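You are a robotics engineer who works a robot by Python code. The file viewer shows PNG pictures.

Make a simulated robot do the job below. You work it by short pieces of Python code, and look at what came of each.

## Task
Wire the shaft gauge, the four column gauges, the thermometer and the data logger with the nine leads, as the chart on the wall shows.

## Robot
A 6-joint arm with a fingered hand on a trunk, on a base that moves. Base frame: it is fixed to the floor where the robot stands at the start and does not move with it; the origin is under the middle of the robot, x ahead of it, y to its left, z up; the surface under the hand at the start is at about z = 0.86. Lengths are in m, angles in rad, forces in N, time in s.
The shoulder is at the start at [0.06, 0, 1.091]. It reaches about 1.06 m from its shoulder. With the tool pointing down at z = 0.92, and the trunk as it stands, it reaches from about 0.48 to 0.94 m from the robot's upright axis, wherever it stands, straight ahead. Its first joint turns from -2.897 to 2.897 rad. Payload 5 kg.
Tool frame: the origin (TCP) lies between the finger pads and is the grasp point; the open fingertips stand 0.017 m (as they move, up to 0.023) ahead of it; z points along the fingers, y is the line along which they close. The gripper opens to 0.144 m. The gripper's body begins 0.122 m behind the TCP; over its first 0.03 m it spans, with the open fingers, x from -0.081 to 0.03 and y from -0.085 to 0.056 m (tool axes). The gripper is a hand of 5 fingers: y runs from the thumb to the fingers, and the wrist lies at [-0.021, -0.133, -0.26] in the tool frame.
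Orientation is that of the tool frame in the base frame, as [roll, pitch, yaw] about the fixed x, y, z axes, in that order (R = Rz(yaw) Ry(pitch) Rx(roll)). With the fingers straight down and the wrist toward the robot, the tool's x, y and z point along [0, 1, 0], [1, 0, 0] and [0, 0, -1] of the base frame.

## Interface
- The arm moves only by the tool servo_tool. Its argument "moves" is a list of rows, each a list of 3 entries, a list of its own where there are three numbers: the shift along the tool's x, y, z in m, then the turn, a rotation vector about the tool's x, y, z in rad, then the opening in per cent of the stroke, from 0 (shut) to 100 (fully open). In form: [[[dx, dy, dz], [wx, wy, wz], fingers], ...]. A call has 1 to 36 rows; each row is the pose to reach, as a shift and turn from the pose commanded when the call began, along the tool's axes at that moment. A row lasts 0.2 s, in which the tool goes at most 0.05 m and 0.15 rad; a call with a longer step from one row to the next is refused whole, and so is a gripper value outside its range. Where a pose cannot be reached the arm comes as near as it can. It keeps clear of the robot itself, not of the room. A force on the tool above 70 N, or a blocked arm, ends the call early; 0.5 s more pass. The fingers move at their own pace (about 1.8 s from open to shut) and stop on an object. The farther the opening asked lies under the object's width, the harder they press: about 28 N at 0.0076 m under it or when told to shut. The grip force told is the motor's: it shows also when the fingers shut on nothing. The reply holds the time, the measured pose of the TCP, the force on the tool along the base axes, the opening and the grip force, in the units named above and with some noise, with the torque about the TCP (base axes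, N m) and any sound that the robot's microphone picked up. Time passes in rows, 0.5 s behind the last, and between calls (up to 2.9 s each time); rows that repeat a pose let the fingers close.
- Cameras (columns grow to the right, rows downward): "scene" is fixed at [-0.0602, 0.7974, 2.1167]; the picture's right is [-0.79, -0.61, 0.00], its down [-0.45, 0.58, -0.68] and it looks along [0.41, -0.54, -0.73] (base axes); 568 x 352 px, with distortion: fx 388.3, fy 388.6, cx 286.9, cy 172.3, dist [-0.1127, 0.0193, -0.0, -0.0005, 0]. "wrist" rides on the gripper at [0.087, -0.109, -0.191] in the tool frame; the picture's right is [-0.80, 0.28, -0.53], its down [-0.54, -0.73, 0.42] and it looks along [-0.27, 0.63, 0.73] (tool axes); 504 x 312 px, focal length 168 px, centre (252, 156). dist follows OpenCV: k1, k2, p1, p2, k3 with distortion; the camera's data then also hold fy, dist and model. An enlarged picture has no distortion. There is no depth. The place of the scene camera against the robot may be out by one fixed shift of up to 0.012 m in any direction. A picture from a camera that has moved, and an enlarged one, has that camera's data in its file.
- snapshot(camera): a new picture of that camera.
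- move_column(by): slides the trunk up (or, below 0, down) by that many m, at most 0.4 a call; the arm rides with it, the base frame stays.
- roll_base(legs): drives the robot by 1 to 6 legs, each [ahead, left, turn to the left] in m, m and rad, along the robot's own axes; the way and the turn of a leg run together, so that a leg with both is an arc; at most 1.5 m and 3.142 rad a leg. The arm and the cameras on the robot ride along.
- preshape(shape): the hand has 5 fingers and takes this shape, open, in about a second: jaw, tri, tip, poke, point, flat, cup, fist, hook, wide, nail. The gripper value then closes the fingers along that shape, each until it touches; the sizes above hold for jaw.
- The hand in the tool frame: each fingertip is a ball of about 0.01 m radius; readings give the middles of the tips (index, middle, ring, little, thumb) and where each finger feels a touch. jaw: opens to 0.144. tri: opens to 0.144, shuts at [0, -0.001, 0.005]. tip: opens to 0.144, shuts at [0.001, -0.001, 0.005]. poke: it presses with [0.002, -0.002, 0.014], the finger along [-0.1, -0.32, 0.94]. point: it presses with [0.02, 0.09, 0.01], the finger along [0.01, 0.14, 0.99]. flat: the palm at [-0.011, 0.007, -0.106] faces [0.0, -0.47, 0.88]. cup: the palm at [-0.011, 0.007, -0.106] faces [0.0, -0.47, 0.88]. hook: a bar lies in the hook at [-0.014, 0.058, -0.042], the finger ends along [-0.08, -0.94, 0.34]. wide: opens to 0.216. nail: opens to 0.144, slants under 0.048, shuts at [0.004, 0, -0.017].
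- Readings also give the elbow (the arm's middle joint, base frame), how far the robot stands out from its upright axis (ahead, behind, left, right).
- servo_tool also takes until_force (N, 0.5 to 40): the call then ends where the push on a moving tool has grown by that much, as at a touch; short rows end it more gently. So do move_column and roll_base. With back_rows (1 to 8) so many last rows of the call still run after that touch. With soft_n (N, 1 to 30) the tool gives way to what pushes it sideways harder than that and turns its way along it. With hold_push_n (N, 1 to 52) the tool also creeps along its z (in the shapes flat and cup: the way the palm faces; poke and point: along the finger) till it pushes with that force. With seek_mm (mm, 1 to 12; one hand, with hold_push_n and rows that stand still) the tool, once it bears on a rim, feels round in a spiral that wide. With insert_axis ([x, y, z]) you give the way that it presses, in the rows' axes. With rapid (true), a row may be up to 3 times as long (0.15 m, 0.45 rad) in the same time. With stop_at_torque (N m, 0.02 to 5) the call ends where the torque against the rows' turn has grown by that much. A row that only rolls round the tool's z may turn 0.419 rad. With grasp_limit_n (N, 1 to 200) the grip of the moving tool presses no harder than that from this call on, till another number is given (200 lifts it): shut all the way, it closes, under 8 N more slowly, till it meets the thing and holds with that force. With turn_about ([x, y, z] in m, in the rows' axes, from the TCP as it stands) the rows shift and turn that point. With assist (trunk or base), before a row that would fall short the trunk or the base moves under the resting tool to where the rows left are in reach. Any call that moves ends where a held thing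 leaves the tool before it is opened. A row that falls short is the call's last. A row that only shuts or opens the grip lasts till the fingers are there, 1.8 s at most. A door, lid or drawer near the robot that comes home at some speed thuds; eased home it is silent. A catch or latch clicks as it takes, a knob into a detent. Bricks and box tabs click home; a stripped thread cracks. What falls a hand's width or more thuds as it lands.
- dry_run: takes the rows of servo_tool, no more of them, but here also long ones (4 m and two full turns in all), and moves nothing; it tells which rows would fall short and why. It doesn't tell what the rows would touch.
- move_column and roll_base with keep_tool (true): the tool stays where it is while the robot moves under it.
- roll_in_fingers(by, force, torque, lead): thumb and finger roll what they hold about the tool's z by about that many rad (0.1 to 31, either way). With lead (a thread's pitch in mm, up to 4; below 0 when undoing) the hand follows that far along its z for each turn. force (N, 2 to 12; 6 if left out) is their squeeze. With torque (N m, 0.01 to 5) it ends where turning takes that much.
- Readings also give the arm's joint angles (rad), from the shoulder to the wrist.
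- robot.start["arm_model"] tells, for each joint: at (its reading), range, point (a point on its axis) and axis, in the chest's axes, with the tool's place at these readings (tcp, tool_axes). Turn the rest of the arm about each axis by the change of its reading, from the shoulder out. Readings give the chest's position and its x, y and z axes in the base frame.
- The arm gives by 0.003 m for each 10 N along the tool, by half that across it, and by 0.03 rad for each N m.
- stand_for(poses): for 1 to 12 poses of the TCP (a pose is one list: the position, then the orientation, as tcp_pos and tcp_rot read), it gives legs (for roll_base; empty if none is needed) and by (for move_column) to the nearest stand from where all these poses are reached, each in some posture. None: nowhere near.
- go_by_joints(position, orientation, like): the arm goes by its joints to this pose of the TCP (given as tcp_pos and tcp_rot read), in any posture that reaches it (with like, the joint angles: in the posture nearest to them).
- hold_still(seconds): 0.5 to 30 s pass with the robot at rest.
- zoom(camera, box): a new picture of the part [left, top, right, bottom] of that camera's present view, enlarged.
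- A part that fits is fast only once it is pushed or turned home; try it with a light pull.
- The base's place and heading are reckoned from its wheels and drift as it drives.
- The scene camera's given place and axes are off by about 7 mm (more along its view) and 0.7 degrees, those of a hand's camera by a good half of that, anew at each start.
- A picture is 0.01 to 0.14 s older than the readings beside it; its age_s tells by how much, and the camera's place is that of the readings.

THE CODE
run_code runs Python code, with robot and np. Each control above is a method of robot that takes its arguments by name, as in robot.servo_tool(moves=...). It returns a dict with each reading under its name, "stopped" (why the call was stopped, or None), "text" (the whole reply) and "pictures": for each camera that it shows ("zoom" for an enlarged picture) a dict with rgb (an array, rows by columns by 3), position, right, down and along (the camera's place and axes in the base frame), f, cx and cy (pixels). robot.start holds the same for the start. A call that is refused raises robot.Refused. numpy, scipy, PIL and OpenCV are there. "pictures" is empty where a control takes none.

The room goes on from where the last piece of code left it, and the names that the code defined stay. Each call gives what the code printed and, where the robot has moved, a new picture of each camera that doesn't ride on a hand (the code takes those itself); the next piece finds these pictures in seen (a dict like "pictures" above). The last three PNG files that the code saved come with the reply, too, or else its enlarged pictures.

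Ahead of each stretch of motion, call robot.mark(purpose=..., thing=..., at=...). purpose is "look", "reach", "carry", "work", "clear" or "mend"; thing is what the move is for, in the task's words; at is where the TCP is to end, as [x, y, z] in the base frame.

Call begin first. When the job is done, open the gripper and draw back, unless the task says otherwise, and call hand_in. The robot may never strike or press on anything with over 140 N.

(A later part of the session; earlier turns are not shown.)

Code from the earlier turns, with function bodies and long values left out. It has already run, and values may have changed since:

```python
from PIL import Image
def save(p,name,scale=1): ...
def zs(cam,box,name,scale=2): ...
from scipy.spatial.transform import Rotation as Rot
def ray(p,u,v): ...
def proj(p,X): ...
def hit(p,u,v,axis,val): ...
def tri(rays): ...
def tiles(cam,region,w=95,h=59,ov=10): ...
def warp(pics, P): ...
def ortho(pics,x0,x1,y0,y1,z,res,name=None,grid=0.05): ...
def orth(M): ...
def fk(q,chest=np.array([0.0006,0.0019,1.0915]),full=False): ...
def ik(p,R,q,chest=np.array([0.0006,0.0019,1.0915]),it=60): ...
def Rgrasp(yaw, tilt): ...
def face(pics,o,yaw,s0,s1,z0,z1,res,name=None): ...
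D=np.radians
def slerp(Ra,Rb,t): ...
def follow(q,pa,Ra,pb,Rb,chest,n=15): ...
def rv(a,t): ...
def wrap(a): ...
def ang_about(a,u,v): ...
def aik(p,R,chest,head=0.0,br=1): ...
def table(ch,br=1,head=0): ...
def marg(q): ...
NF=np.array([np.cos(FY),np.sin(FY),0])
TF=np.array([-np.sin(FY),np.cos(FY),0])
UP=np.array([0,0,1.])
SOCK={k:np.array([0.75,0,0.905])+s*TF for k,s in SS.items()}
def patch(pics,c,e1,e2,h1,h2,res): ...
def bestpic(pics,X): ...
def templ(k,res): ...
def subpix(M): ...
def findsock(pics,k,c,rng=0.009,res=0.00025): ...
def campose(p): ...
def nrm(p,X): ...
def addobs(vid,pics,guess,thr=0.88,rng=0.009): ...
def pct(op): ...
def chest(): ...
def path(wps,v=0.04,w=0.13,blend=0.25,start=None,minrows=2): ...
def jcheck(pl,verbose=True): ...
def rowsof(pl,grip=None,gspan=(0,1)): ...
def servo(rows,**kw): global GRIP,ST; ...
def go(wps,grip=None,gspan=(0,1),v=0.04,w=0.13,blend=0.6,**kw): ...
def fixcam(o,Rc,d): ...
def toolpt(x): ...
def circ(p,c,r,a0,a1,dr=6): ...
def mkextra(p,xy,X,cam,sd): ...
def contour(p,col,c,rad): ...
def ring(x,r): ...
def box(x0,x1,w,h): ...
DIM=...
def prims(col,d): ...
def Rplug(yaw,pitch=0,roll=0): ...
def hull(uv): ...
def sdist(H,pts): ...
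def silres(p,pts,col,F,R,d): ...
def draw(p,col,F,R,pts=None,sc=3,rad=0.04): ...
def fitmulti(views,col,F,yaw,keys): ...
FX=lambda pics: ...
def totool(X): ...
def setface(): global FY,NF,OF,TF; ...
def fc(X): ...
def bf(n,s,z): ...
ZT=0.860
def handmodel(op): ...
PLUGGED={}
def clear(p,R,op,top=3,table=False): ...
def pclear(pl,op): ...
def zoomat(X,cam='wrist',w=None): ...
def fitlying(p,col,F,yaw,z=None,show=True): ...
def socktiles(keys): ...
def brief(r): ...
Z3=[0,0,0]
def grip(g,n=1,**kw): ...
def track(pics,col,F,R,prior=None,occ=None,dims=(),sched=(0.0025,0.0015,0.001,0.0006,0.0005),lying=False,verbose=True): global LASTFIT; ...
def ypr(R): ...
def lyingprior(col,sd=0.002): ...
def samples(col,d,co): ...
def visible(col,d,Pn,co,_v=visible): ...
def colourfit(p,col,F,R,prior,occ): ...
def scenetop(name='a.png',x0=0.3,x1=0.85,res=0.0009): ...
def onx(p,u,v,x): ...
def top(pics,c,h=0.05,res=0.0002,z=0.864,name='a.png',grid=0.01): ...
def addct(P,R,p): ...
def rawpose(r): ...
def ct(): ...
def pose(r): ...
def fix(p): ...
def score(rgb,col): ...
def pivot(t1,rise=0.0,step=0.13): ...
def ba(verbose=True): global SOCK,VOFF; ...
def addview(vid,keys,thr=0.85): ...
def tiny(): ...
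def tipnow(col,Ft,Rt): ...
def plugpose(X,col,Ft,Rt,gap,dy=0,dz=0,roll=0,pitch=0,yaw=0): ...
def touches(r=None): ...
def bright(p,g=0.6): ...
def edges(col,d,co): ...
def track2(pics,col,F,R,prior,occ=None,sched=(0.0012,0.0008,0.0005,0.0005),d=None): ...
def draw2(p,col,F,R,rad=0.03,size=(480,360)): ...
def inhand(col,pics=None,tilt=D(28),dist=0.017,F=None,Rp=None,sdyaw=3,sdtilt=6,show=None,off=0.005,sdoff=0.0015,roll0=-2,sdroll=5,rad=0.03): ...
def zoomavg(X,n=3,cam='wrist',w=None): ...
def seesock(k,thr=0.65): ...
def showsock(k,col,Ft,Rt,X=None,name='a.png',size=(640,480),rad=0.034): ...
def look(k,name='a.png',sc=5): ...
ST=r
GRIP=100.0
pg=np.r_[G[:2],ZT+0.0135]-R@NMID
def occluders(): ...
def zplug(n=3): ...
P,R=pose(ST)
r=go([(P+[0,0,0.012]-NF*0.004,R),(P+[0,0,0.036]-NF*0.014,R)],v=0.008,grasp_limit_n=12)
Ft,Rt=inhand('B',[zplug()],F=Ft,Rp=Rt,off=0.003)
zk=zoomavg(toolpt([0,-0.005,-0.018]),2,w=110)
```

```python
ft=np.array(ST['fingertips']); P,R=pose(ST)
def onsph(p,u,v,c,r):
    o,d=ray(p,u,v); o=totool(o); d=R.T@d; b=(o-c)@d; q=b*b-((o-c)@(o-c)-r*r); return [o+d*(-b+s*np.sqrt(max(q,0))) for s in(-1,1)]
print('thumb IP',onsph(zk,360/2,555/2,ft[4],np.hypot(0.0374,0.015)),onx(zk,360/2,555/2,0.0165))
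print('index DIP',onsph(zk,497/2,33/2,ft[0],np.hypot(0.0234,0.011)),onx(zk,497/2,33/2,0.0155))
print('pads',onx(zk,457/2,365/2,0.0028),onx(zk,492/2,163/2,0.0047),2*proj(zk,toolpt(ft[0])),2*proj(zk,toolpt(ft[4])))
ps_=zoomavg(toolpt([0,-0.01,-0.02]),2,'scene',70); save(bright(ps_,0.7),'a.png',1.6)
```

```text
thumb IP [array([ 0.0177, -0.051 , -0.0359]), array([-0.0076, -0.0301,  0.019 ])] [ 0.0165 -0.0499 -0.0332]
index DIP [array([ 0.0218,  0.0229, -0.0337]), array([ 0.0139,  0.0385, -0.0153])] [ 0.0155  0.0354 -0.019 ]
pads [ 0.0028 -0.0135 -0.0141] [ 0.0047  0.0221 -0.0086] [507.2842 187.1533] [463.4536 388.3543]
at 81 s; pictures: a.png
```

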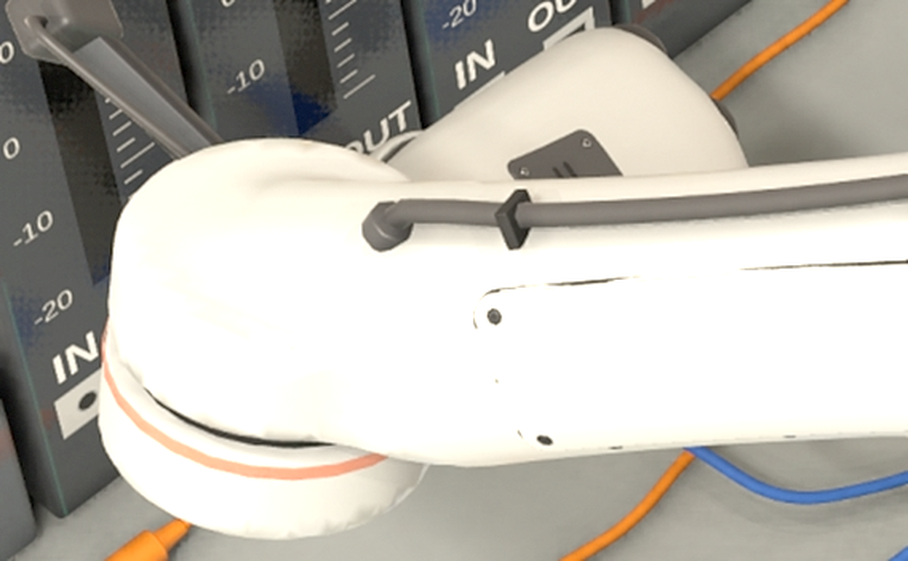

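```python
def midt(): ft=np.array(ST['fingertips']); return (ft[0]+ft[4])/2
def report(tag,res,Ft,Rt,R2,C,mid):
    print(tag,'n%d'%res[0][3],[round(r[2]) for r in res],'pinch',Rt.T@(mid-Ft),'tilt %.1f skew %.1f roll %.1f'%(np.degrees(np.arctan2(Rt[2,0],Rt[0,0])),np.degrees(np.arcsin(Rt[1,0])),np.degrees(np.arcsin(Rt[1,2]))),'ypr',ypr(R2))
def refit(col,Rt0,midp,pics=None,sdp=(0.002,0.0006,0.0007),sdtilt=7,sdyaw=2.5,sdroll=4,show=None):
    # pose in the hand, the pinch point in plug coordinates being known from the grasp
    P,R=pose(ST); mid=midt(); pics=pics or [zplug()]; sdp=np.array(sdp)
    def pr(F2,R2,k=1):
        Ft=R.T@(F2-P); Rt=R.T@R2; e=Rot.from_matrix(Rt0.T@Rt).as_rotvec()
        return np.r_[(Rt.T@(mid-Ft)-midp)/sdp,e[0]/D(sdroll/k if col=='B' else 0.3),e[1]/D(sdtilt),e[2]/D(sdyaw)]
    occ=occluders(); starts=[]
    for dt in (0,-5,5):
        Rt=Rt0@rv(np.array([0,1.,0]),D(dt)); starts.append((P+R@(mid-Rt@midp),R@Rt))
    if col!='W': starts.append(colourfit(pics[0],col,*starts[0],lambda a,b:pr(a,b,3),occ))
    else: starts.append(track2(pics,col,*starts[0],pr,occ,sched=(0.003,0.002))[:2])
    if col=='B':
        F3,R3=starts[-1]
        for a in (-5,5): R4=R3@rv(np.array([1.,0,0]),D(a)); e=np.array([0,-0.008,0.006]); starts.append((F3+R3@e-R4@e,R4))
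    res=sorted([track2(pics,col,a,b,pr,occ) for a,b in starts],key=lambda r:r[2]); F2,R2,sc,n,C=res[0]
    Ft=R.T@(F2-P); Rt=R.T@R2; report('refit',res,Ft,Rt,R2,C,mid)
    if show: Image.fromarray(np.hstack([draw2(p,col,F2,R2) for p in pics])).save(show)
    return Ft,Rt
def tilted(t,skew=0,roll=0): return rv(np.array([0,1.,0]),-t)@np.diag([1.,-1,-1])@Rot.from_euler('xz',[roll,-skew]).as_matrix()
MP=np.array([-0.020,0.0018,0.0042]); RT0=tilted(D(27),D(-2),0)
Ft,Rt=refit('B',RT0,MP); X=seesock('BO')
pt,Rtg=plugpose(X,'B',Ft,Rt,0.004); print('cam at home',fc(pt+NF*0.017+Rtg@np.array([0.097,-0.109,-0.187])))
r=go([(pt,Rtg)],v=0.008,w=0.05)
Ft,Rt=refit('B',RT0,MP); X=seesock('BO'); tip,Rp=tipnow('B',Ft,Rt); print('tip-sock',(fc(tip)-fc(X))*1000)
showsock('BO','B',Ft,Rt,X)
```

```text
refit n21 [-33, -33, -33, -33, -33, -32] pinch [-0.0201  0.0022  0.0044] tilt 25.9 skew -3.3 roll 2.2 ypr [-7.5  2.4  1.9]
socket BO seen 0.83 off (n,s) [-0.5 -1.1]
cam at home [0.0037 0.2579 1.0991]
t 81.6 tcp [0.7322 0.1438 0.8933] F [0.4, 1.3, -0.3] op 0.0101 gf 12.4 touch: [[0.0046, 0.0063, -0.0162], -, -, -, [0.004, -0.0086, -0.0181]]
refit n19 [-34, -34, -33, -32, -32, -32] pinch [-0.0202  0.002   0.0043] tilt 25.4 skew -3.4 roll 1.8 ypr [-4.7  0.2 -0.2]
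socket BO seen 0.72 off (n,s) [-1.  -1.1]
tip-sock [3.9256 0.3803 0.5855]
at 82 s; pictures: scene, a.png
```

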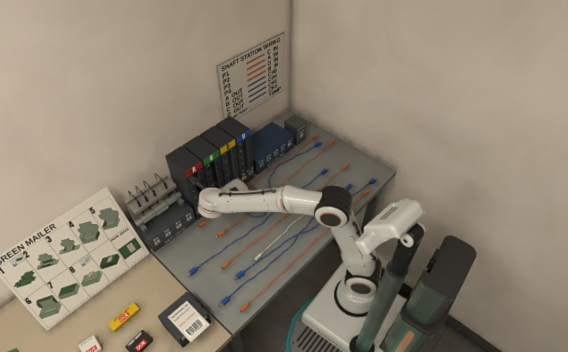

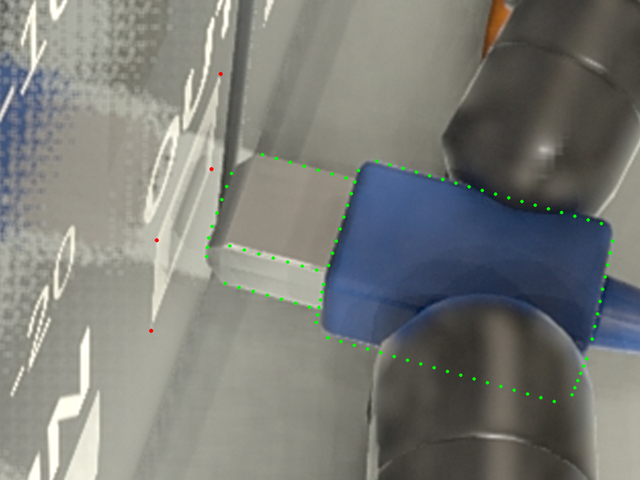

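```python
robot.mark(purpose='work',thing='push blue plug into B OUT',at=list(pose(ST)[0]+NF*0.017))
P,R=pose(ST); P_ins0=P; lat=-TF*0.0004-UP*0.0003
r=go([(P+lat+NF*0.002,R),(P+lat+NF*0.013,R)],v=0.0015,blend=0.2,until_force=7); print(r['fingertips'],r['torque'],'adv',(pose(ST)[0]-P)@NF)
Ft,Rt=refit('B',Rt,MP); tip,Rp=tipnow('B',Ft,Rt); print('tip-sock',(fc(tip)-fc(X))*1000)
showsock('BO','B',Ft,Rt,X)
```

```text
t 84.2 tcp [0.7434 0.1416 0.8929] F [-6.1, 0.9, 0.6] op 0.0102 gf 11.6 touch: [[0.0047, 0.0065, -0.0154], -, -, -, [0.0027, -0.0091, -0.0183]]
[[0.0047, 0.0144, -0.0162], [-0.0119, -0.0041, -0.0827], [-0.0359, -0.0062, -0.092], [-0.0532, -0.008, -0.1001], [0.0021, -0.0184, -0.0187]] [-0.01, -0.11, 0.01] adv 0.011409091190269803
refit n19 [-32, -31, -31, -30, -30, -29] pinch [-0.0198  0.0023  0.0045] tilt 24.2 skew -5.1 roll 3.2 ypr [-3.1  1.6  1.1]
tip-sock [-6.6377  0.0594  0.9744]
at 84 s; pictures: scene, a.png
```

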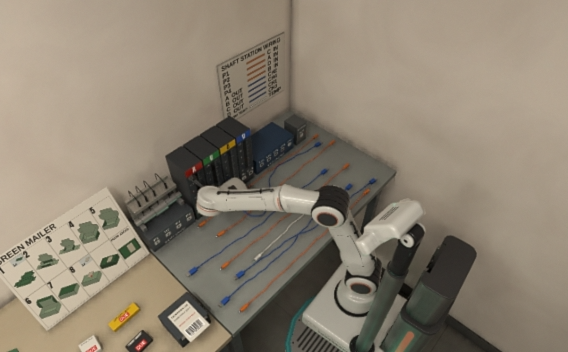

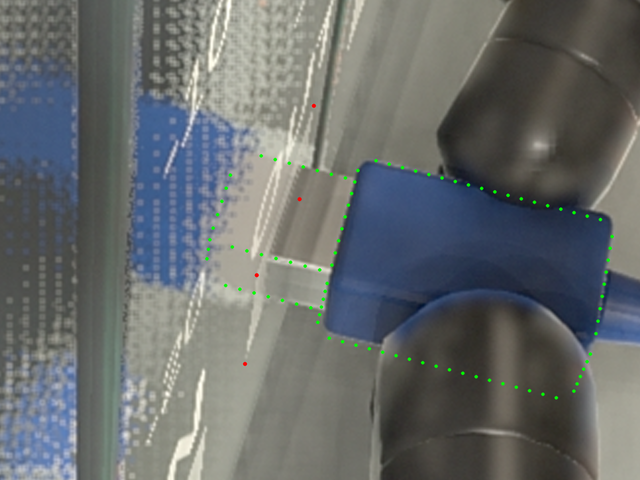

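```python
P,R=pose(ST)
r=go([(P+NF*0.011,R)],v=0.0012,until_force=8,grasp_limit_n=16); print(r['fingertips'],r['torque'],'adv',(pose(ST)[0]-P)@NF)
Ft,Rt=refit('B',Rt,MP); tip,Rp=tipnow('B',Ft,Rt); print('tip-sock',(fc(tip)-fc(X))*1000)
showsock('BO','B',Ft,Rt,X)
```

```text
t 86.3 tcp [0.7447 0.1411 0.8924] F [-5.1, 0.1, 0.6] op 0.0098 gf 15.5 touch: [[0.0047, 0.0068, -0.015], -, -, -, [0.0016, -0.0092, -0.0171]] stopped in row 8: the force on the tool changed by as much as was asked; the commanded pose now lies on the row's line, as far along as the tool got
[[0.0038, 0.0145, -0.0157], [-0.0121, -0.0022, -0.083], [-0.0359, -0.0062, -0.092], [-0.0532, -0.008, -0.1001], [0.0019, -0.0177, -0.0175]] [0.03, -0.09, 0.0] adv 0.0013342163947498884
refit n19 [-32, -29, -28, -28, -28, -27] pinch [-0.0196  0.0023  0.0045] tilt 24.6 skew -4.4 roll 2.1 ypr [-3.8  1.3  0. ]
tip-sock [-7.5945 -1.184  -0.746 ]
at 86 s; pictures: scene, a.png
```

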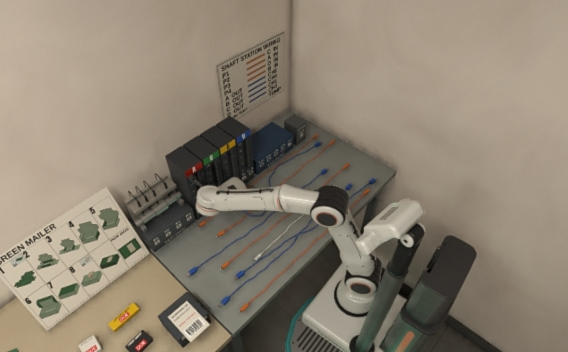

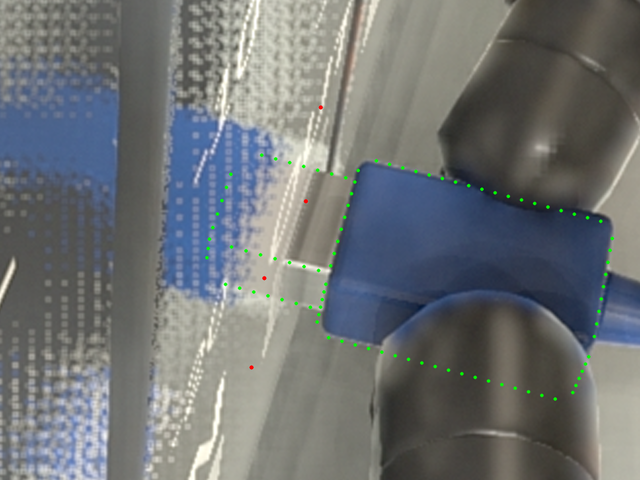

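```python
P,R=pose(ST)
r=go([(P+NF*0.012,R)],v=0.0012,until_force=17,grasp_limit_n=24); print(r['fingertips'],r['torque'],'adv',(pose(ST)[0]-P)@NF)
Ft,Rt=refit('B',Rt,MP); tip,Rp=tipnow('B',Ft,Rt); print('tip-sock',(fc(tip)-fc(X))*1000)
showsock('BO','B',Ft,Rt,X)
```

```text
t 89.2 tcp [0.7517 0.1411 0.8924] F [-19.9, 2.5, 0.3] op 0.0099 gf 24.2 touch: [[0.0032, 0.0078, -0.0146], -, -, -, [0.0007, -0.0087, -0.0164]] heard: snap
[[0.0038, 0.0145, -0.0157], [-0.0121, -0.0022, -0.083], [-0.0359, -0.0062, -0.092], [-0.0532, -0.008, -0.1001], [0.0, -0.0174, -0.0188]] [0.0, -0.3, -0.02] adv 0.006975196859292259
refit n18 [-19, -18, -18, -15, -12, -5] pinch [-0.0183  0.0023  0.0049] tilt 27.6 skew -5.0 roll -8.0 ypr [-3.5 -1.8 -9.9]
tip-sock [-11.9802  -1.4076  -2.2137]
at 89 s; pictures: scene, a.png
```

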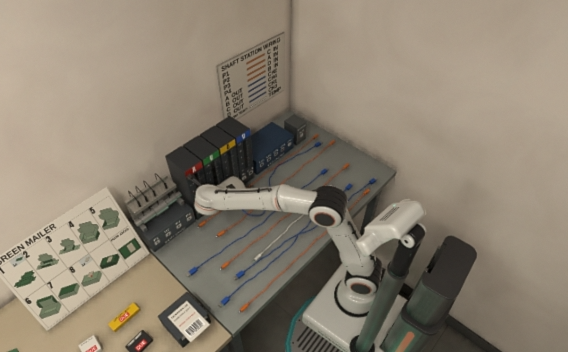

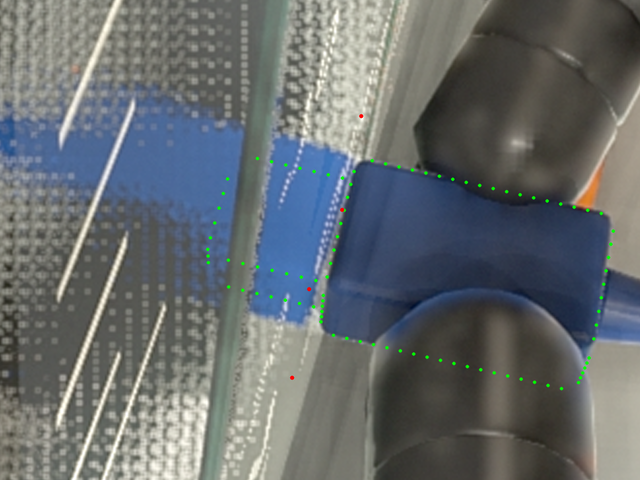

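```python
def shift(v,n=2,g=None,**kw):
    P,R=pose(ST); d=R.T@np.array(v,float); g=GRIP if g is None else g
    return servo([[[float(x) for x in d*(i+1)/n],Z3,float(g)] for i in range(n)],**kw)
r=shift(-NF*0.0048,3); print(pose(ST)[0])
r=shift(-NF*0.004,4,until_force=4); print(pose(ST)[0])
pz=look('BO',sc=3)
```

```text
t 89.9 tcp [0.751  0.1408 0.893 ] F [-10.5, 1.8, -0.1] op 0.0093 gf 24.3 touch: [[0.0032, 0.0073, -0.0141], -, -, -, [0.0001, -0.0086, -0.0163]]
[0.751  0.1408 0.893 ]
t 90.9 tcp [0.7513 0.1414 0.8924] F [0.3, 1.9, -1.3] op 0.0089 gf 24.1 touch: [[0.0043, 0.0065, -0.0139], -, -, -, [0.0014, -0.0091, -0.0158]]
[0.7513 0.1414 0.8924]
at 91 s; pictures: scene, a.png
```

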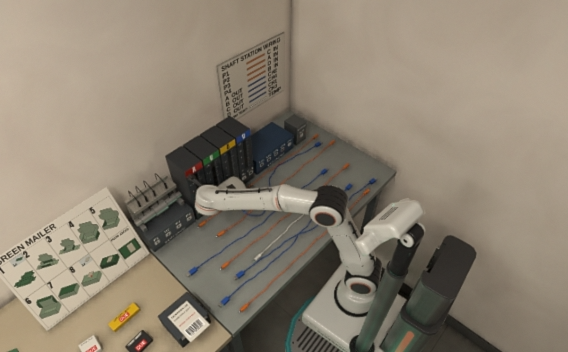

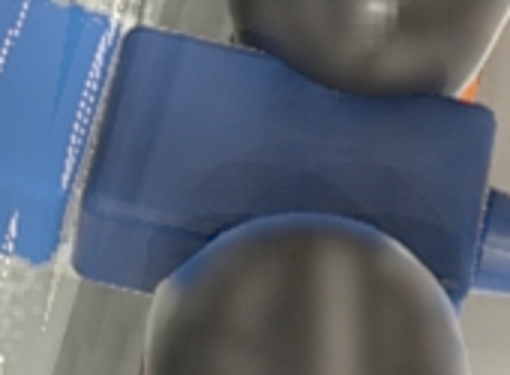

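```python
r=shift(-NF*0.002,2); print(pose(ST)[0])
pz=look('BO',sc=3)
```

```text
t 91.7 tcp [0.7502 0.1415 0.8922] F [4.8, 0.8, -0.7] op 0.0088 gf 23.4 touch: [[0.0043, 0.0059, -0.0142], -, -, -, [0.0021, -0.0093, -0.0166]]
[0.7502 0.1415 0.8922]
at 92 s; pictures: scene, a.png
```

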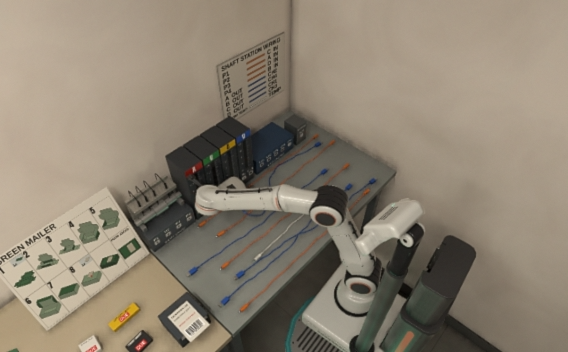

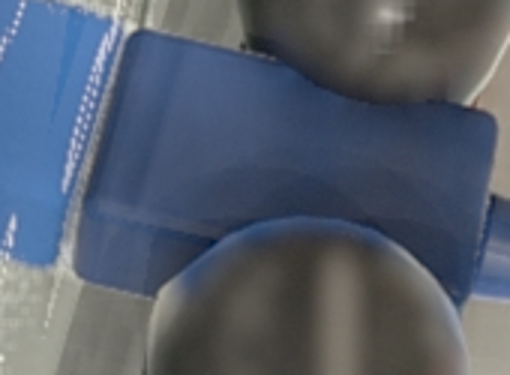

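```python
PLUGGED['BO']='B'
P,R=pose(ST); print(fc(P+R@midt()))
pn=bf(0.12,-0.12,0.99); Rn=Rgrasp(D(-30),D(28))
robot.mark(purpose='clear',thing='blue plug in B OUT',at=list(P-NF*0.02+[0,0,0.03]))
pl=[(P+NF*0.0015,R,0)]*2+path([(P-NF*0.012+[0,0,0.025],R),(bf(0.08,0.11,0.96),R)],start=(P+NF*0.0015,R),v=0.02,blend=0.6)
jcheck(pl); r=servo(rowsof(pl,pct(0.03),(0,0.1)))
robot.mark(purpose='reach',thing='first blue lead, right plug',at=[0.655,-0.375,0.86])
r=go([(pn,Rn)])
S3=scenetop('a.png'); w=robot.snapshot(camera='wrist')['pictures']['wrist']; save(w,'b.png',2)
```

```text
[0.0183 0.1444 0.9091]
rows 10 ok True dq [0.   0.04 0.   0.03 0.   0.02 0.02] min [-0.39  0.09  0.    1.6  -1.32  1.58  1.92] max [-0.38  0.34  0.    1.75 -1.3   1.67  2.04]
t 94.1 tcp [0.6801 0.116  0.9601] F [-0.1, -0.1, 0.4] op 0.0315 gf 0.0
t 96.4 tcp [ 0.6247 -0.1093  0.9909] F [0.1, 1.7, -0.6] op 0.0315 gf 0.1
at 96 s; pictures: scene, a.png, b.png
```

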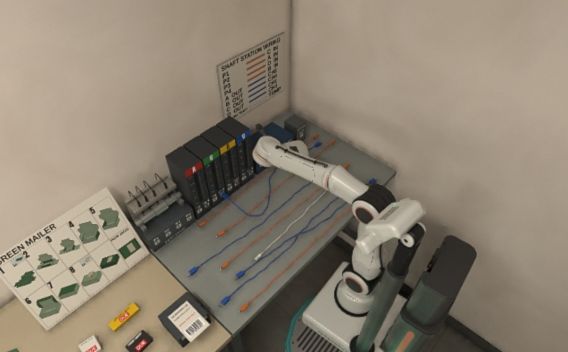

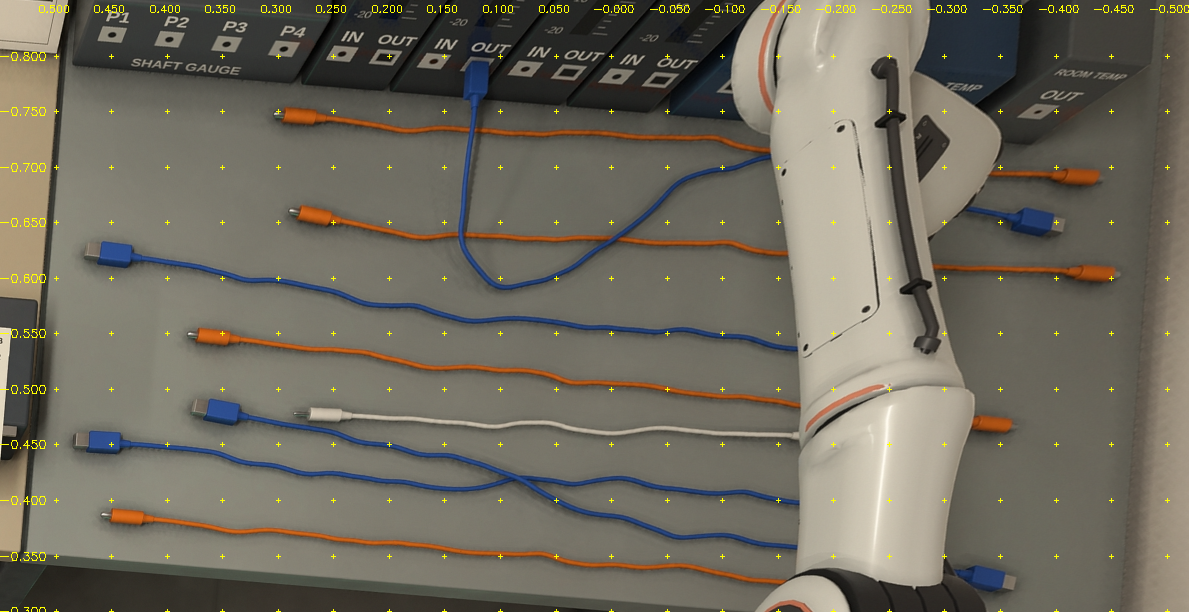

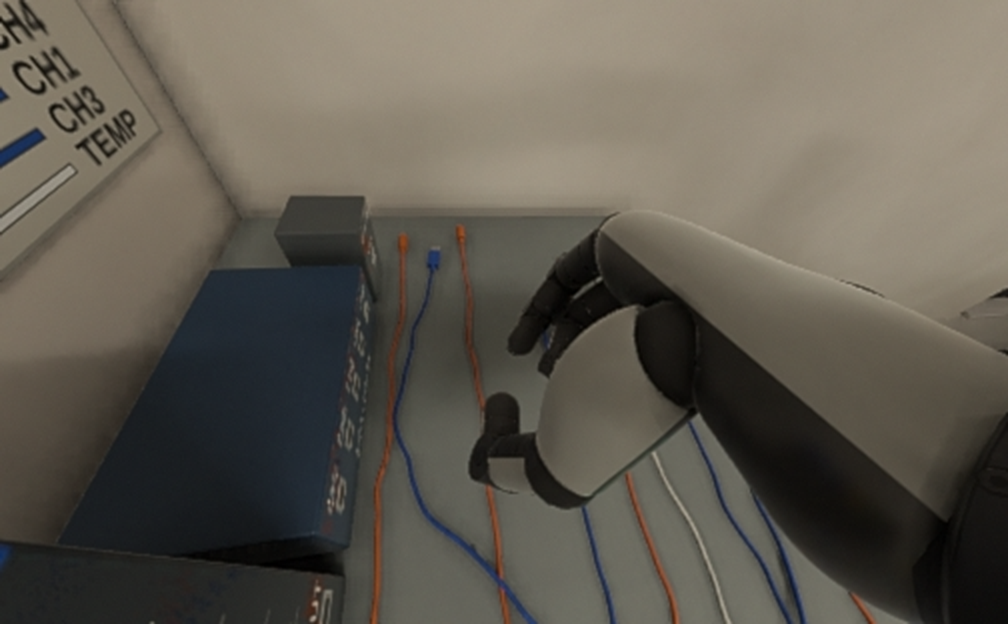

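```python
_hm_tip=handmodel
SHAPE=[None]
def handmodel(op):
    S=_hm_tip(op)
    if (SHAPE[0] or ST['shape'])!='nail': return S
    e=op-0.013
    def caps(i,a,b,ra,rb,n=5):
        t=np.linspace(0,1,n)[:,None]; S[i:i+n,:3]=np.array(a)*(1-t)+np.array(b)*t; S[i:i+n,3]=ra+(rb-ra)*t[:,0]
    tip=[0.0035,0.0144+e*0.55,-0.016]; dip=[0.004,0.0365+e*0.55,-0.0195]; pip=[0.004,0.060+e*0.3,-0.042]
    caps(0,tip,dip,0.010,0.0108); caps(5,dip,pip,0.0108,0.012); caps(10,pip,[0.008,0.044,-0.088],0.012,0.014)
    tt=[0.003,-0.0185-e*0.5,-0.018]; ip=[0.003,-0.0505-e*0.45,-0.0335]
    caps(15,tt,ip,0.0108,0.014); caps(20,ip,[0.003,-0.058-e*0.2,-0.078],0.014,0.018)
    return S
NMID=np.array([0.003,-0.0015,-0.0168])
def lying(col,F,yaw,pic=None,z=None,show=None,free=False):
    d=DIM[col]; z=ZT+d['r'] if z is None else z; F=np.r_[F[:2],z]
    p=pic or zoomavg(F-Rplug(yaw)[:,0]*0.012,2)
    if col!='W': F,yaw=fitlying(p,col,F,yaw,z=z)
    pr=lambda F,R:np.r_[((F-R[:,0]*0.014)[2]-z)/0.0002,R[2,0]/(0.06 if free else 0.005),R[2,1]/0.005]
    F,R,sc,n,C=track2([p],col,F,Rplug(yaw),pr,sched=(0.001,0.0006,0.0005) if col!='W' else (0.005,0.003,0.002,0.001,0.0006))
    print(' fit',F,ypr(R),'nsz',fc(F),'n',n,round(sc))
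    if show: Image.fromarray(draw2(p,col,F,R)).save(show)
    return F,D(ypr(R)[0])
F,yaw=lying('O',np.array([0.659,0.283]),D(78),pic=fix(zoomat(np.array([0.657,0.27,0.866]),'scene')))
R=Rgrasp(yaw,D(28)); G=F-Rplug(yaw)[:,0]*0.018; pg=np.r_[G[:2],ZT+0.013]-R@NMID; print(pg,clear(pg,R,0.022,table=True))
robot.mark(purpose='reach',thing='second orange lead, left plug',at=list(pg))
wps=[(bf(0.13,0.15,0.97),slerp(pose(ST)[1],R,0.75)),(pg+[0,0,0.03],R)]
pl=path(wps,blend=0.8); jcheck(pl); print(pclear(pl,0.03))
r=go(wps,grip=pct(0.021),blend=0.8); print(r['fingertips'])
pz=zoomavg(G,3); F,yaw=lying('O',F,yaw,pic=pz)
Image.fromarray(draw2(pz,'O',F,Rplug(yaw),rad=0.028,size=(800,600))).save('a.png')
```

```text
lying [0.6585 0.2813 0.866 ] yaw 78.2 nsz [0.1171 0.2726 0.866 ] med 0.00019
 fit [0.6586 0.2812 0.866 ] [78.7  0.   0. ] nsz [0.1171 0.2725 0.866 ] n 20 -8
[0.6575 0.2684 0.8568] [(0.0025, 'table', 0), (0.0433, 'BO', 42), (0.0446, 'cols', 9)]
rows 17 ok True dq [0.03 0.07 0.   0.06 0.23 0.09 0.26] min [-0.16 -0.37  0.    1.8  -1.3   0.41  0.08] max [ 0.05 -0.03  0.    2.19  0.32  1.63  1.9 ]
((0.0422, 'cols', 9), 16)
t 100.4 tcp [0.6555 0.2688 0.8881] F [0.0, 0.2, -0.5] op 0.0232 gf 0.1
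[[0.0043, 0.0219, -0.0162], [-0.0121, -0.0061, -0.0668], [-0.0348, -0.0112, -0.0787], [-0.0523, -0.0101, -0.0874], [0.0028, -0.0234, -0.0182]]
lying [0.6575 0.2838 0.866 ] yaw 78.2 nsz [0.1183 0.275  0.866 ] med 0.00017
 fit [0.6577 0.2837 0.866 ] [76.8 -0.  -0. ] nsz [0.1181 0.2749 0.866 ] n 13 -19
at 100 s; pictures: scene, a.png
```

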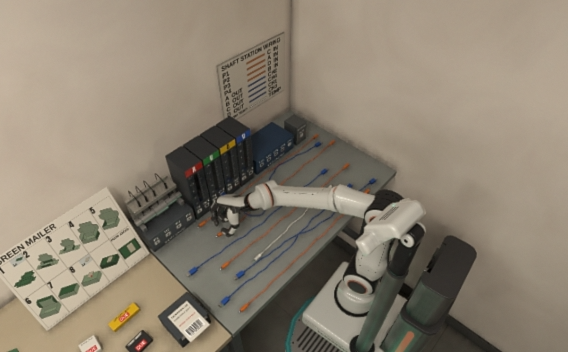

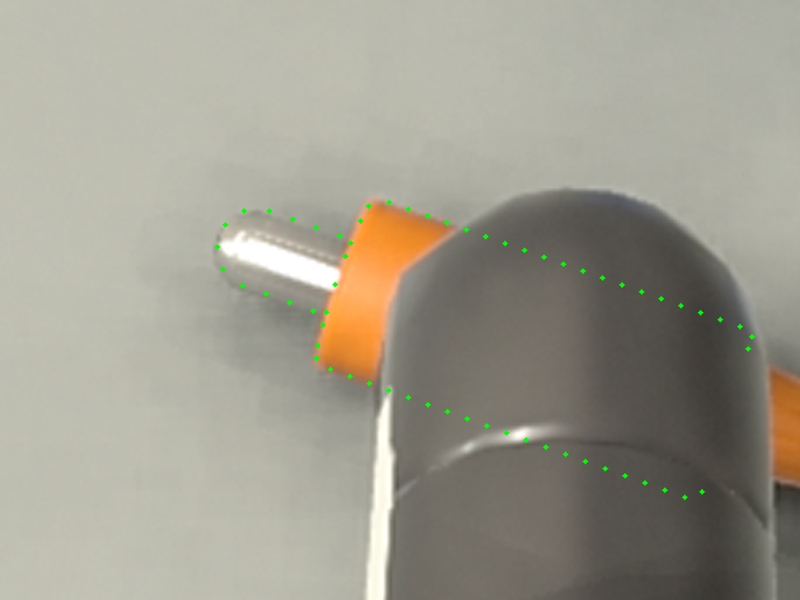

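```python
DIM['O'].update(Lp=0.0098,rp=0.0027); yaw=D(78.3)
R=Rgrasp(yaw,D(28)); G=F-Rplug(yaw)[:,0]*0.018; pg=np.r_[G[:2],ZT+0.013]-R@NMID
r=go([(pg+[0,0,0.007],R),(pg+[0,0,-0.004],R)],v=0.004,until_force=3,blend=0.2); print(pose(ST)[0],r['fingertips'])
r=grip(0,3,grasp_limit_n=5,hold_push_n=3); print(r['fingertips'],pose(ST)[0])
def onground(col,F,yaw,z=None,show=None,sdp=0.01):
    P,R=pose(ST); mid=midt(); pic=zplug(); z=ZT+DIM[col]['r'] if z is None else z; Rp=Rplug(yaw); M=P+R@mid
    F=np.r_[F[:2],z]; F=F+Rp[:,1]*((M-F)@Rp[:,1])
    pr=lambda F2,R2:np.r_[((F2-R2[:,0]*0.018)[2]-z)/0.0002,R2[2,0]/sdp,R2[2,1]/0.01,((M-F2)@R2[:,1])/0.003]
    occ=occluders(); st=[(F,Rp)]
    if col!='W': st.append(colourfit(pic,col,F,Rp,pr,occ))
    else: st.append(track2([pic],col,F,Rp,pr,occ,sched=(0.004,0.003,0.002))[:2])
    res=sorted([track2([pic],col,a,b,pr,occ) for a,b in st],key=lambda r:r[2]); F2,R2,sc,n,C=res[0]
    Ft=R.T@(F2-P); Rt=R.T@R2; report('ground',res,Ft,Rt,R2,C,mid)
    if show: Image.fromarray(draw2(pic,col,F2,R2,rad=0.035)).save(show)
    return Ft,Rt,Rt.T@(mid-Ft)
Ft,Rt,MP=onground('O',F,yaw,show='a.png')
```

```text
t 103.1 tcp [0.6567 0.2707 0.8547] F [0.2, 0.5, 0.2] op 0.0232 gf 0.1 touch: [[-0.0028, 0.0146, -0.0069], -, -, -, -] stopped in row 11: the force on the tool changed by as much as was asked; the commanded pose now lies on the row's line, as far along as the tool got
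[0.6567 0.2707 0.8547] [[0.0043, 0.0219, -0.0162], [-0.0121, -0.0061, -0.0668], [-0.0348, -0.0112, -0.0787], [-0.0523, -0.0101, -0.0874], [0.0028, -0.0218, -0.0178]]
t 105.0 tcp [0.6571 0.2708 0.8545] F [0.5, -0.6, 3.4] op 0.0043 gf 4.9 mean force: [-0.1, -0.16, 2.7] touch: [[0.0032, 0.004, -0.0147], -, -, -, [0.0007, -0.0083, -0.014]]
[[0.0045, 0.0114, -0.0157], [-0.0116, -0.0062, -0.0784], [-0.0351, -0.0091, -0.0892], [-0.0508, -0.0097, -0.0954], [0.0032, -0.0149, -0.0184]] [0.6571 0.2708 0.8545]
ground n9 [-17, -17] pinch [-0.0175  0.0014  0.0054] tilt 27.9 skew -2.9 roll -0.1 ypr [81.1 -0.1 -0. ]
at 105 s; pictures: scene, a.png
```

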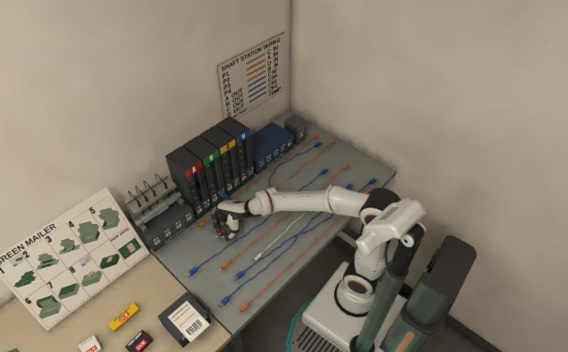

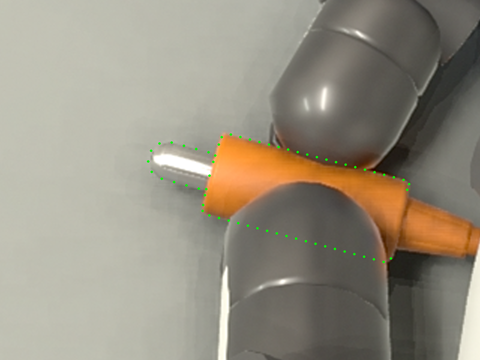

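```python
robot.mark(purpose='carry',thing='second orange lead, left plug to P1',at=list(SOCK['P1']-0.02*NF+[0,0,-0.01]))
RT0=Rt
r=shift([0,0,0.011],3); print(r['fingertips'])
Ft,Rt=refit('O',RT0,MP,sdp=(0.002,0.0006,0.002))
r=shift([0,0,0.006],4,grasp_limit_n=14); print(r['fingertips'])
Ft,Rt=refit('O',RT0,MP,sdp=(0.002,0.0006,0.002),show='a.png')
```

```text
t 106.0 tcp [0.6578 0.2703 0.8658] F [1.2, 0.0, -0.3] op 0.0044 gf 5.0 touch: [[0.003, 0.0039, -0.0139], -, -, -, [0.0016, -0.0073, -0.014]]
[[0.0045, 0.0114, -0.0157], [-0.013, -0.0045, -0.08], [-0.0356, -0.0063, -0.0908], [-0.0521, -0.0095, -0.0981], [0.0032, -0.0149, -0.0184]]
refit n12 [-23, -18, -18, -17] pinch [-0.0176  0.0018  0.0061] tilt 30.8 skew -2.7 roll -0.3 ypr [80.9 -2.9 -0. ]
t 107.2 tcp [0.6579 0.2714 0.8707] F [0.4, 0.8, -0.1] op 0.0039 gf 6.5 touch: [[0.0032, 0.0033, -0.0122], -, -, -, [0.0034, -0.0067, -0.012]]
[[0.0045, 0.0114, -0.0157], [-0.0123, -0.0026, -0.083], [-0.0342, -0.0058, -0.0929], [-0.0532, -0.0077, -0.0999], [0.0032, -0.0149, -0.0184]]
refit n12 [-23, -23, -22, -19] pinch [-0.0175  0.0018  0.0065] tilt 30.0 skew -2.4 roll -0.2 ypr [80.5 -2.1  0. ]
at 107 s; pictures: scene, a.png
```

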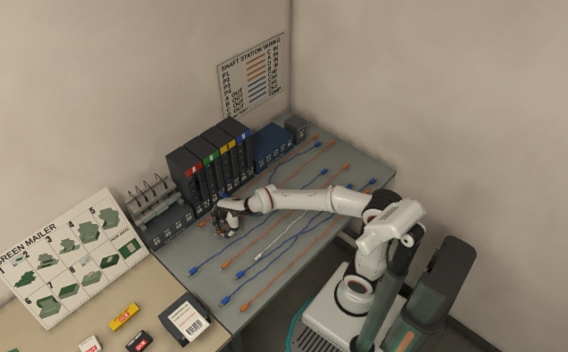

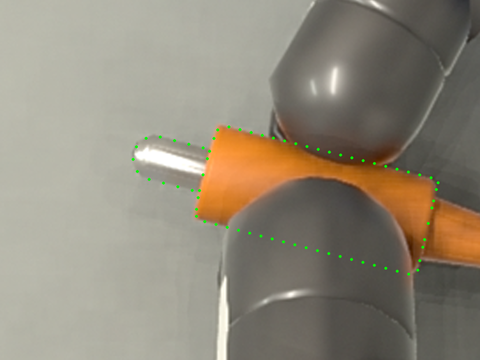

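```python
MP=Rt.T@(midt()-Ft); RT0=Rt; ROLL=D(12)
pt,Rtg=plugpose('P1','O',Ft,Rt,0.012,roll=ROLL); ph_,_=plugpose('P1','O',Ft,Rt,-0.011,roll=ROLL); print(aik(ph_+NF*0.008,Rtg,chest()),clear(ph_,Rtg,0.012))
P,R=pose(ST)
wps=[(P+[0,0.02,0.025],R),(bf(0.10,0.38,0.90),slerp(R,Rtg,0.55)),(pt-NF*0.02-TF*0.005,Rtg),(pt,Rtg)]
pl=path(wps,v=0.025,w=0.1,blend=0.8); jcheck(pl); print(pclear(pl,0.012))
r=go(wps,v=0.025,w=0.1,blend=0.8); print(r['fingertips'])
Ft,Rt=refit('O',RT0,MP,sdp=(0.002,0.0006,0.001)); X=seesock('P1'); tip,Rp=tipnow('O',Ft,Rt); print('tip-sock',(fc(tip)-fc(X))*1000)
showsock('P1','O',Ft,Rt,X)
```

```text
[-0.7274  0.8613  0.      0.726  -1.2881  1.9976  1.9717] [(0.006, 'shaft', 15), (0.041, 'shafttop', 15), (0.1066, 'cols', 9)]
rows 19 ok True dq [0.07 0.1  0.   0.16 0.32 0.13 0.42] min [-0.77 -0.12  0.    0.9  -1.25  0.36  0.09] max [-0.17  0.76  0.    2.19  0.34  1.94  2.16]
((0.029, 'shaft', 15), 18)
t 112.2 tcp [0.7574 0.4657 0.8976] F [1.0, 0.1, -0.8] op 0.0030 gf 6.3 touch: [[0.0019, 0.0027, -0.0107], -, -, -, [0.0026, -0.0067, -0.0111]]
[[0.0045, 0.0114, -0.0157], [-0.0123, -0.0026, -0.083], [-0.0342, -0.0058, -0.0929], [-0.0532, -0.0077, -0.0999], [0.0032, -0.0149, -0.0184]]
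refit n10 [-17, -17, -15, -15] pinch [-0.0174  0.0013  0.0073] tilt 25.3 skew -1.5 roll -0.1 ypr [-6.6  4.6 12.5]
socket P1 seen 0.90 off (n,s) [ 0.4 -1.9]
tip-sock [10.9054  1.8799  3.6193]
at 115 s; pictures: scene, a.png
```

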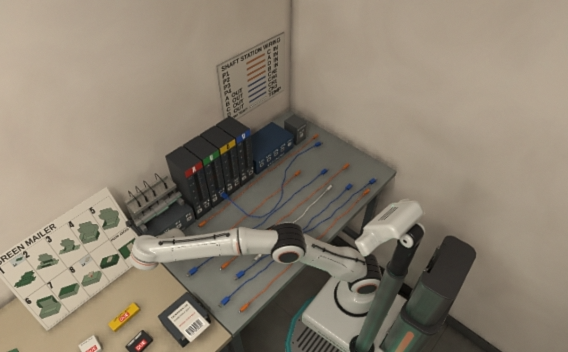

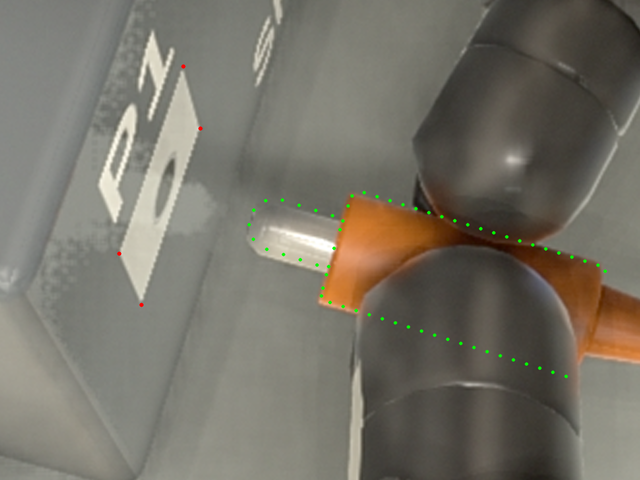

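```python
MP=np.array([-0.0174,0.0014,0.0076]); RT0=Rt
def align(k,col,gap,roll=0,pitch=0,**kw):
    global Ft,Rt,X
    pt,Rtg=plugpose(X,col,Ft,Rt,gap,roll=roll,pitch=pitch); go([(pt,Rtg)],v=0.008,w=0.05); measure(k,col,**kw)
def measure(k,col,sdp=(0.002,0.0006,0.0008),**kw):
    global Ft,Rt,X,ERR
    Ft,Rt=refit(col,RT0,MP,sdp=sdp,**kw); X2=seesock(k); X=X if X2 is None else X2; tip,Rp=tipnow(col,Ft,Rt); ERR=fc(tip)-fc(X); print('tip-sock',(ERR*1000).round(1))
measure('P1','O'); align('P1','O',0.003,roll=ROLL)
robot.mark(purpose='work',thing='push orange plug into P1',at=list(pose(ST)[0]+NF*0.013))
P,R=pose(ST); lat=-TF*ERR[1]-UP*ERR[2]
r=go([(P+lat+NF*0.001,R),(P+lat+NF*(ERR[0]+0.007),R)],v=0.0012,blend=0.2,until_force=3.5); print(r['fingertips'],'adv',(pose(ST)[0]-P)@NF)
measure('P1','O'); showsock('P1','O',Ft,Rt,X)
```

```text
refit n10 [-19, -19, -19, -19] pinch [-0.0176  0.0014  0.0075] tilt 26.2 skew -3.3 roll -0.1 ypr [-4.7  4.1 12.4]
socket P1 seen 0.90 off (n,s) [ 0.4 -1.9]
tip-sock [10.8  2.7  3.2]
t 117.1 tcp [0.7633 0.4623 0.8968] F [0.4, 0.8, 0.0] op 0.0031 gf 6.3 touch: [[-0.0003, 0.0026, -0.0091], -, -, -, [0.0018, -0.0059, -0.0128]]
refit n11 [-18, -18, -18, -17] pinch [-0.0178  0.0016  0.0077] tilt 27.3 skew -3.3 roll -0.2 ypr [-4.4 -1.2 12. ]
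socket P1 seen 0.73 off (n,s) [ 0.7 -1.6]
tip-sock [ 3.4 -0.4 -0.5]
t 119.8 tcp [0.7698 0.4614 0.8974] F [-0.2, 0.7, 0.0] op 0.0022 gf 12.4 touch: [[0.0001, 0.0035, -0.0077], -, -, -, [0.0023, -0.0072, -0.0095]] stopped in row 9: the force on the tool changed by as much as was asked; the commanded pose now lies on the row's line, as far along as the tool got
[[0.005, 0.0115, -0.0148], [-0.0123, -0.0026, -0.083], [-0.0342, -0.0058, -0.0929], [-0.0532, -0.0077, -0.0999], [0.0043, -0.0129, -0.0182]] adv 0.0065554512427640835
refit n11 [-15, -15, -14, -5] pinch [-0.0171  0.0006  0.0088] tilt 30.4 skew -1.6 roll -0.2 ypr [-5.4 -4.4 12. ]
socket not seen 0.6226210594177246
tip-sock [-2.7 -1.  -2.2]
at 120 s; pictures: scene, a.png
```

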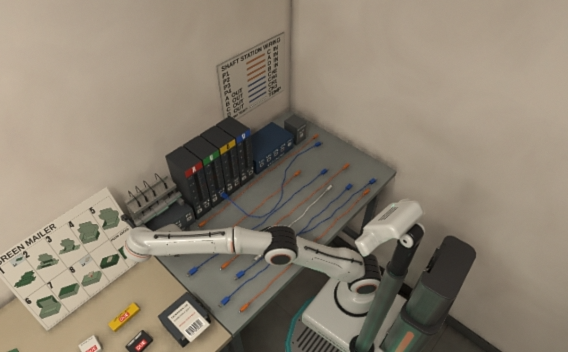

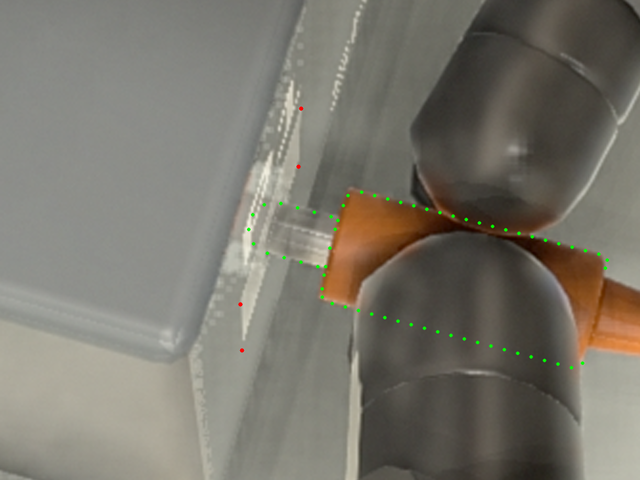

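```python
P,R=pose(ST)
r=go([(P+NF*0.007,R)],v=0.0012,until_force=6); print(r['fingertips'],r['torque'],'adv',(pose(ST)[0]-P)@NF)
MP=Rt.T@(midt()-Ft); RT0=Rt
measure('P1','O',sdp=(0.003,0.001,0.0015)); showsock('P1','O',Ft,Rt,X)
```

```text
t 121.6 tcp [0.7729 0.4628 0.896 ] F [0.8, 1.1, 1.4] op 0.0017 gf 13.9 touch: [[0.0002, 0.0037, -0.0078], -, -, -, [0.0003, -0.007, -0.0084]] stopped in row 7: the force on the tool changed by as much as was asked; the commanded pose now lies on the row's line, as far along as the tool got
[[0.0051, 0.0102, -0.015], [-0.0123, -0.0026, -0.083], [-0.0342, -0.0058, -0.0929], [-0.0532, -0.0077, -0.0999], [0.0025, -0.0138, -0.0186]] [0.01, -0.02, 0.03] adv 0.002916242231289291
refit n11 [-17, -17, -16, -12] pinch [-0.016   0.0017  0.0097] tilt 26.9 skew 0.4 roll -0.1 ypr [-8.1 -1.5 11.9]
socket not seen 0.5389580726623535
tip-sock [-4.1 -0.4 -3.2]
at 122 s; pictures: scene, a.png
```

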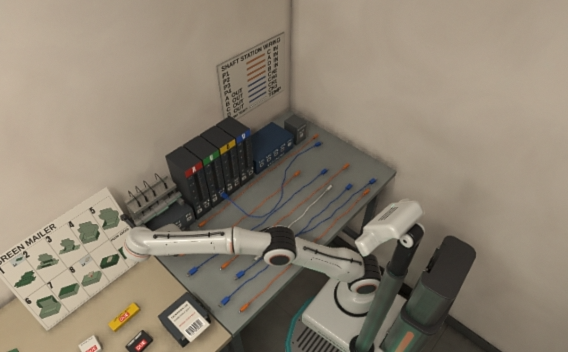

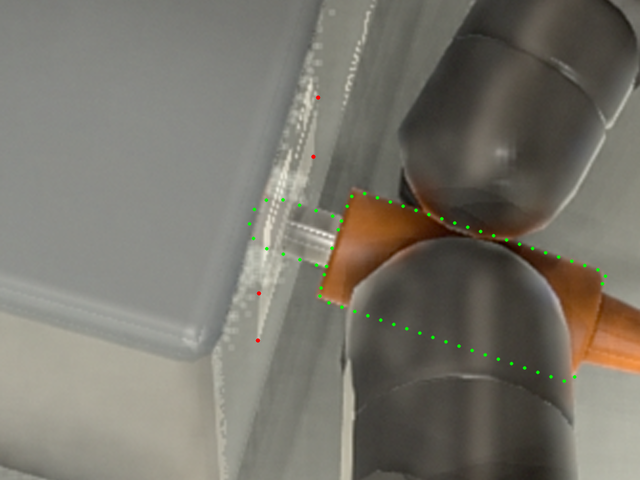

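```python
P,R=pose(ST); tc=touches(); print(fc(P+R@((tc[0]+tc[1])/2))-fc(X))
r=shift(UP*0.0012+NF*0.001,3,grasp_limit_n=28); print(r['fingertips'])
P,R=pose(ST)
r=go([(P+NF*0.014,R)],v=0.0015,until_force=19); print(r['fingertips'],r['torque'],'adv',(pose(ST)[0]-P)@NF)
pz=look('P1',sc=4)
```

```text
[ 0.0208  0.0025 -0.0019]
t 122.7 tcp [0.7737 0.4613 0.8974] F [-2.2, 2.0, -0.7] op 0.0013 gf 19.3 touch: [[-0.0006, 0.0032, -0.0077], -, -, -, [0.0007, -0.0069, -0.0089]]
[[0.0051, 0.0102, -0.015], [-0.0123, -0.0026, -0.083], [-0.0342, -0.0058, -0.0929], [-0.0532, -0.0077, -0.0999], [0.0025, -0.0138, -0.0186]]
t 125.2 tcp [0.7809 0.4621 0.8976] F [-18.0, -1.7, -2.3] op 0.0012 gf 28.1 touch: [[-0.0006, 0.0044, -0.0083], -, -, -, [-0.0013, -0.0059, -0.0099]] heard: snap
[[0.0051, 0.0102, -0.015], [-0.0123, -0.0026, -0.083], [-0.0342, -0.0058, -0.0929], [-0.0532, -0.0077, -0.0999], [0.0009, -0.0125, -0.0173]] [0.02, -0.17, -0.03] adv 0.0071120707100141975
at 125 s; pictures: scene, a.png
```

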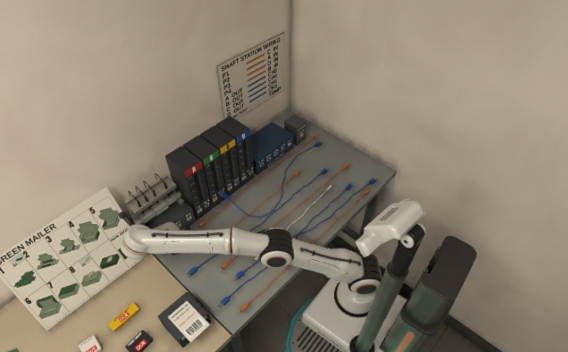

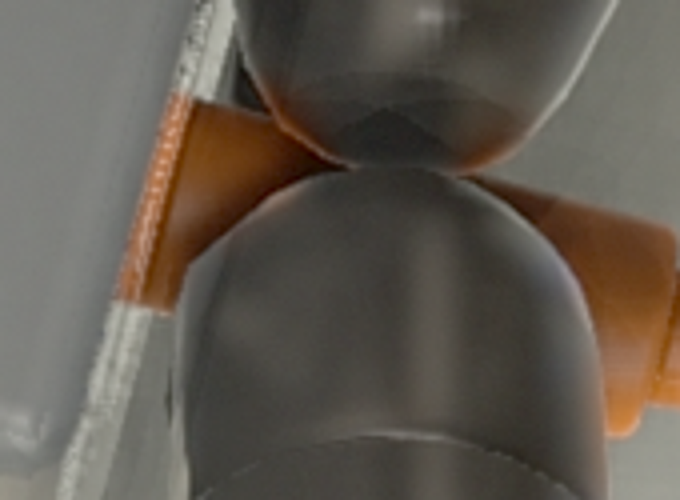

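```python
def pulltest(k,target=4.0):
    f=-np.array(ST['force'])@NF; P0=pose(ST)[0]
    r=shift(-NF*((f+target)*0.00043),4); f2=np.array(ST['force'])@NF
    if f2<target-1.8 and (P0-pose(ST)[0])@NF<0.004: r=shift(-NF*((target-f2)*0.00043),2); f2=np.array(ST['force'])@NF
    print('pull %.1f N, tool back %.4f'%(f2,(P0-pose(ST)[0])@NF)); return f2
f=pulltest('P1'); pz=look('P1',sc=3)
```

```text
t 126.4 tcp [0.779  0.4613 0.8969] F [1.5, 3.4, 0.1] op 0.0010 gf 28.3 touch: [[0.001, 0.0038, -0.0081], -, -, -, [0.0007, -0.0062, -0.0091]]
t 126.9 tcp [0.7783 0.4606 0.8978] F [2.1, 2.3, -2.1] op 0.0006 gf 28.1 touch: [[0.0013, 0.0031, -0.0081], -, -, -, [0.0021, -0.0069, -0.0094]]
pull 1.9 N, tool back 0.0025
at 127 s; pictures: scene, a.png
```

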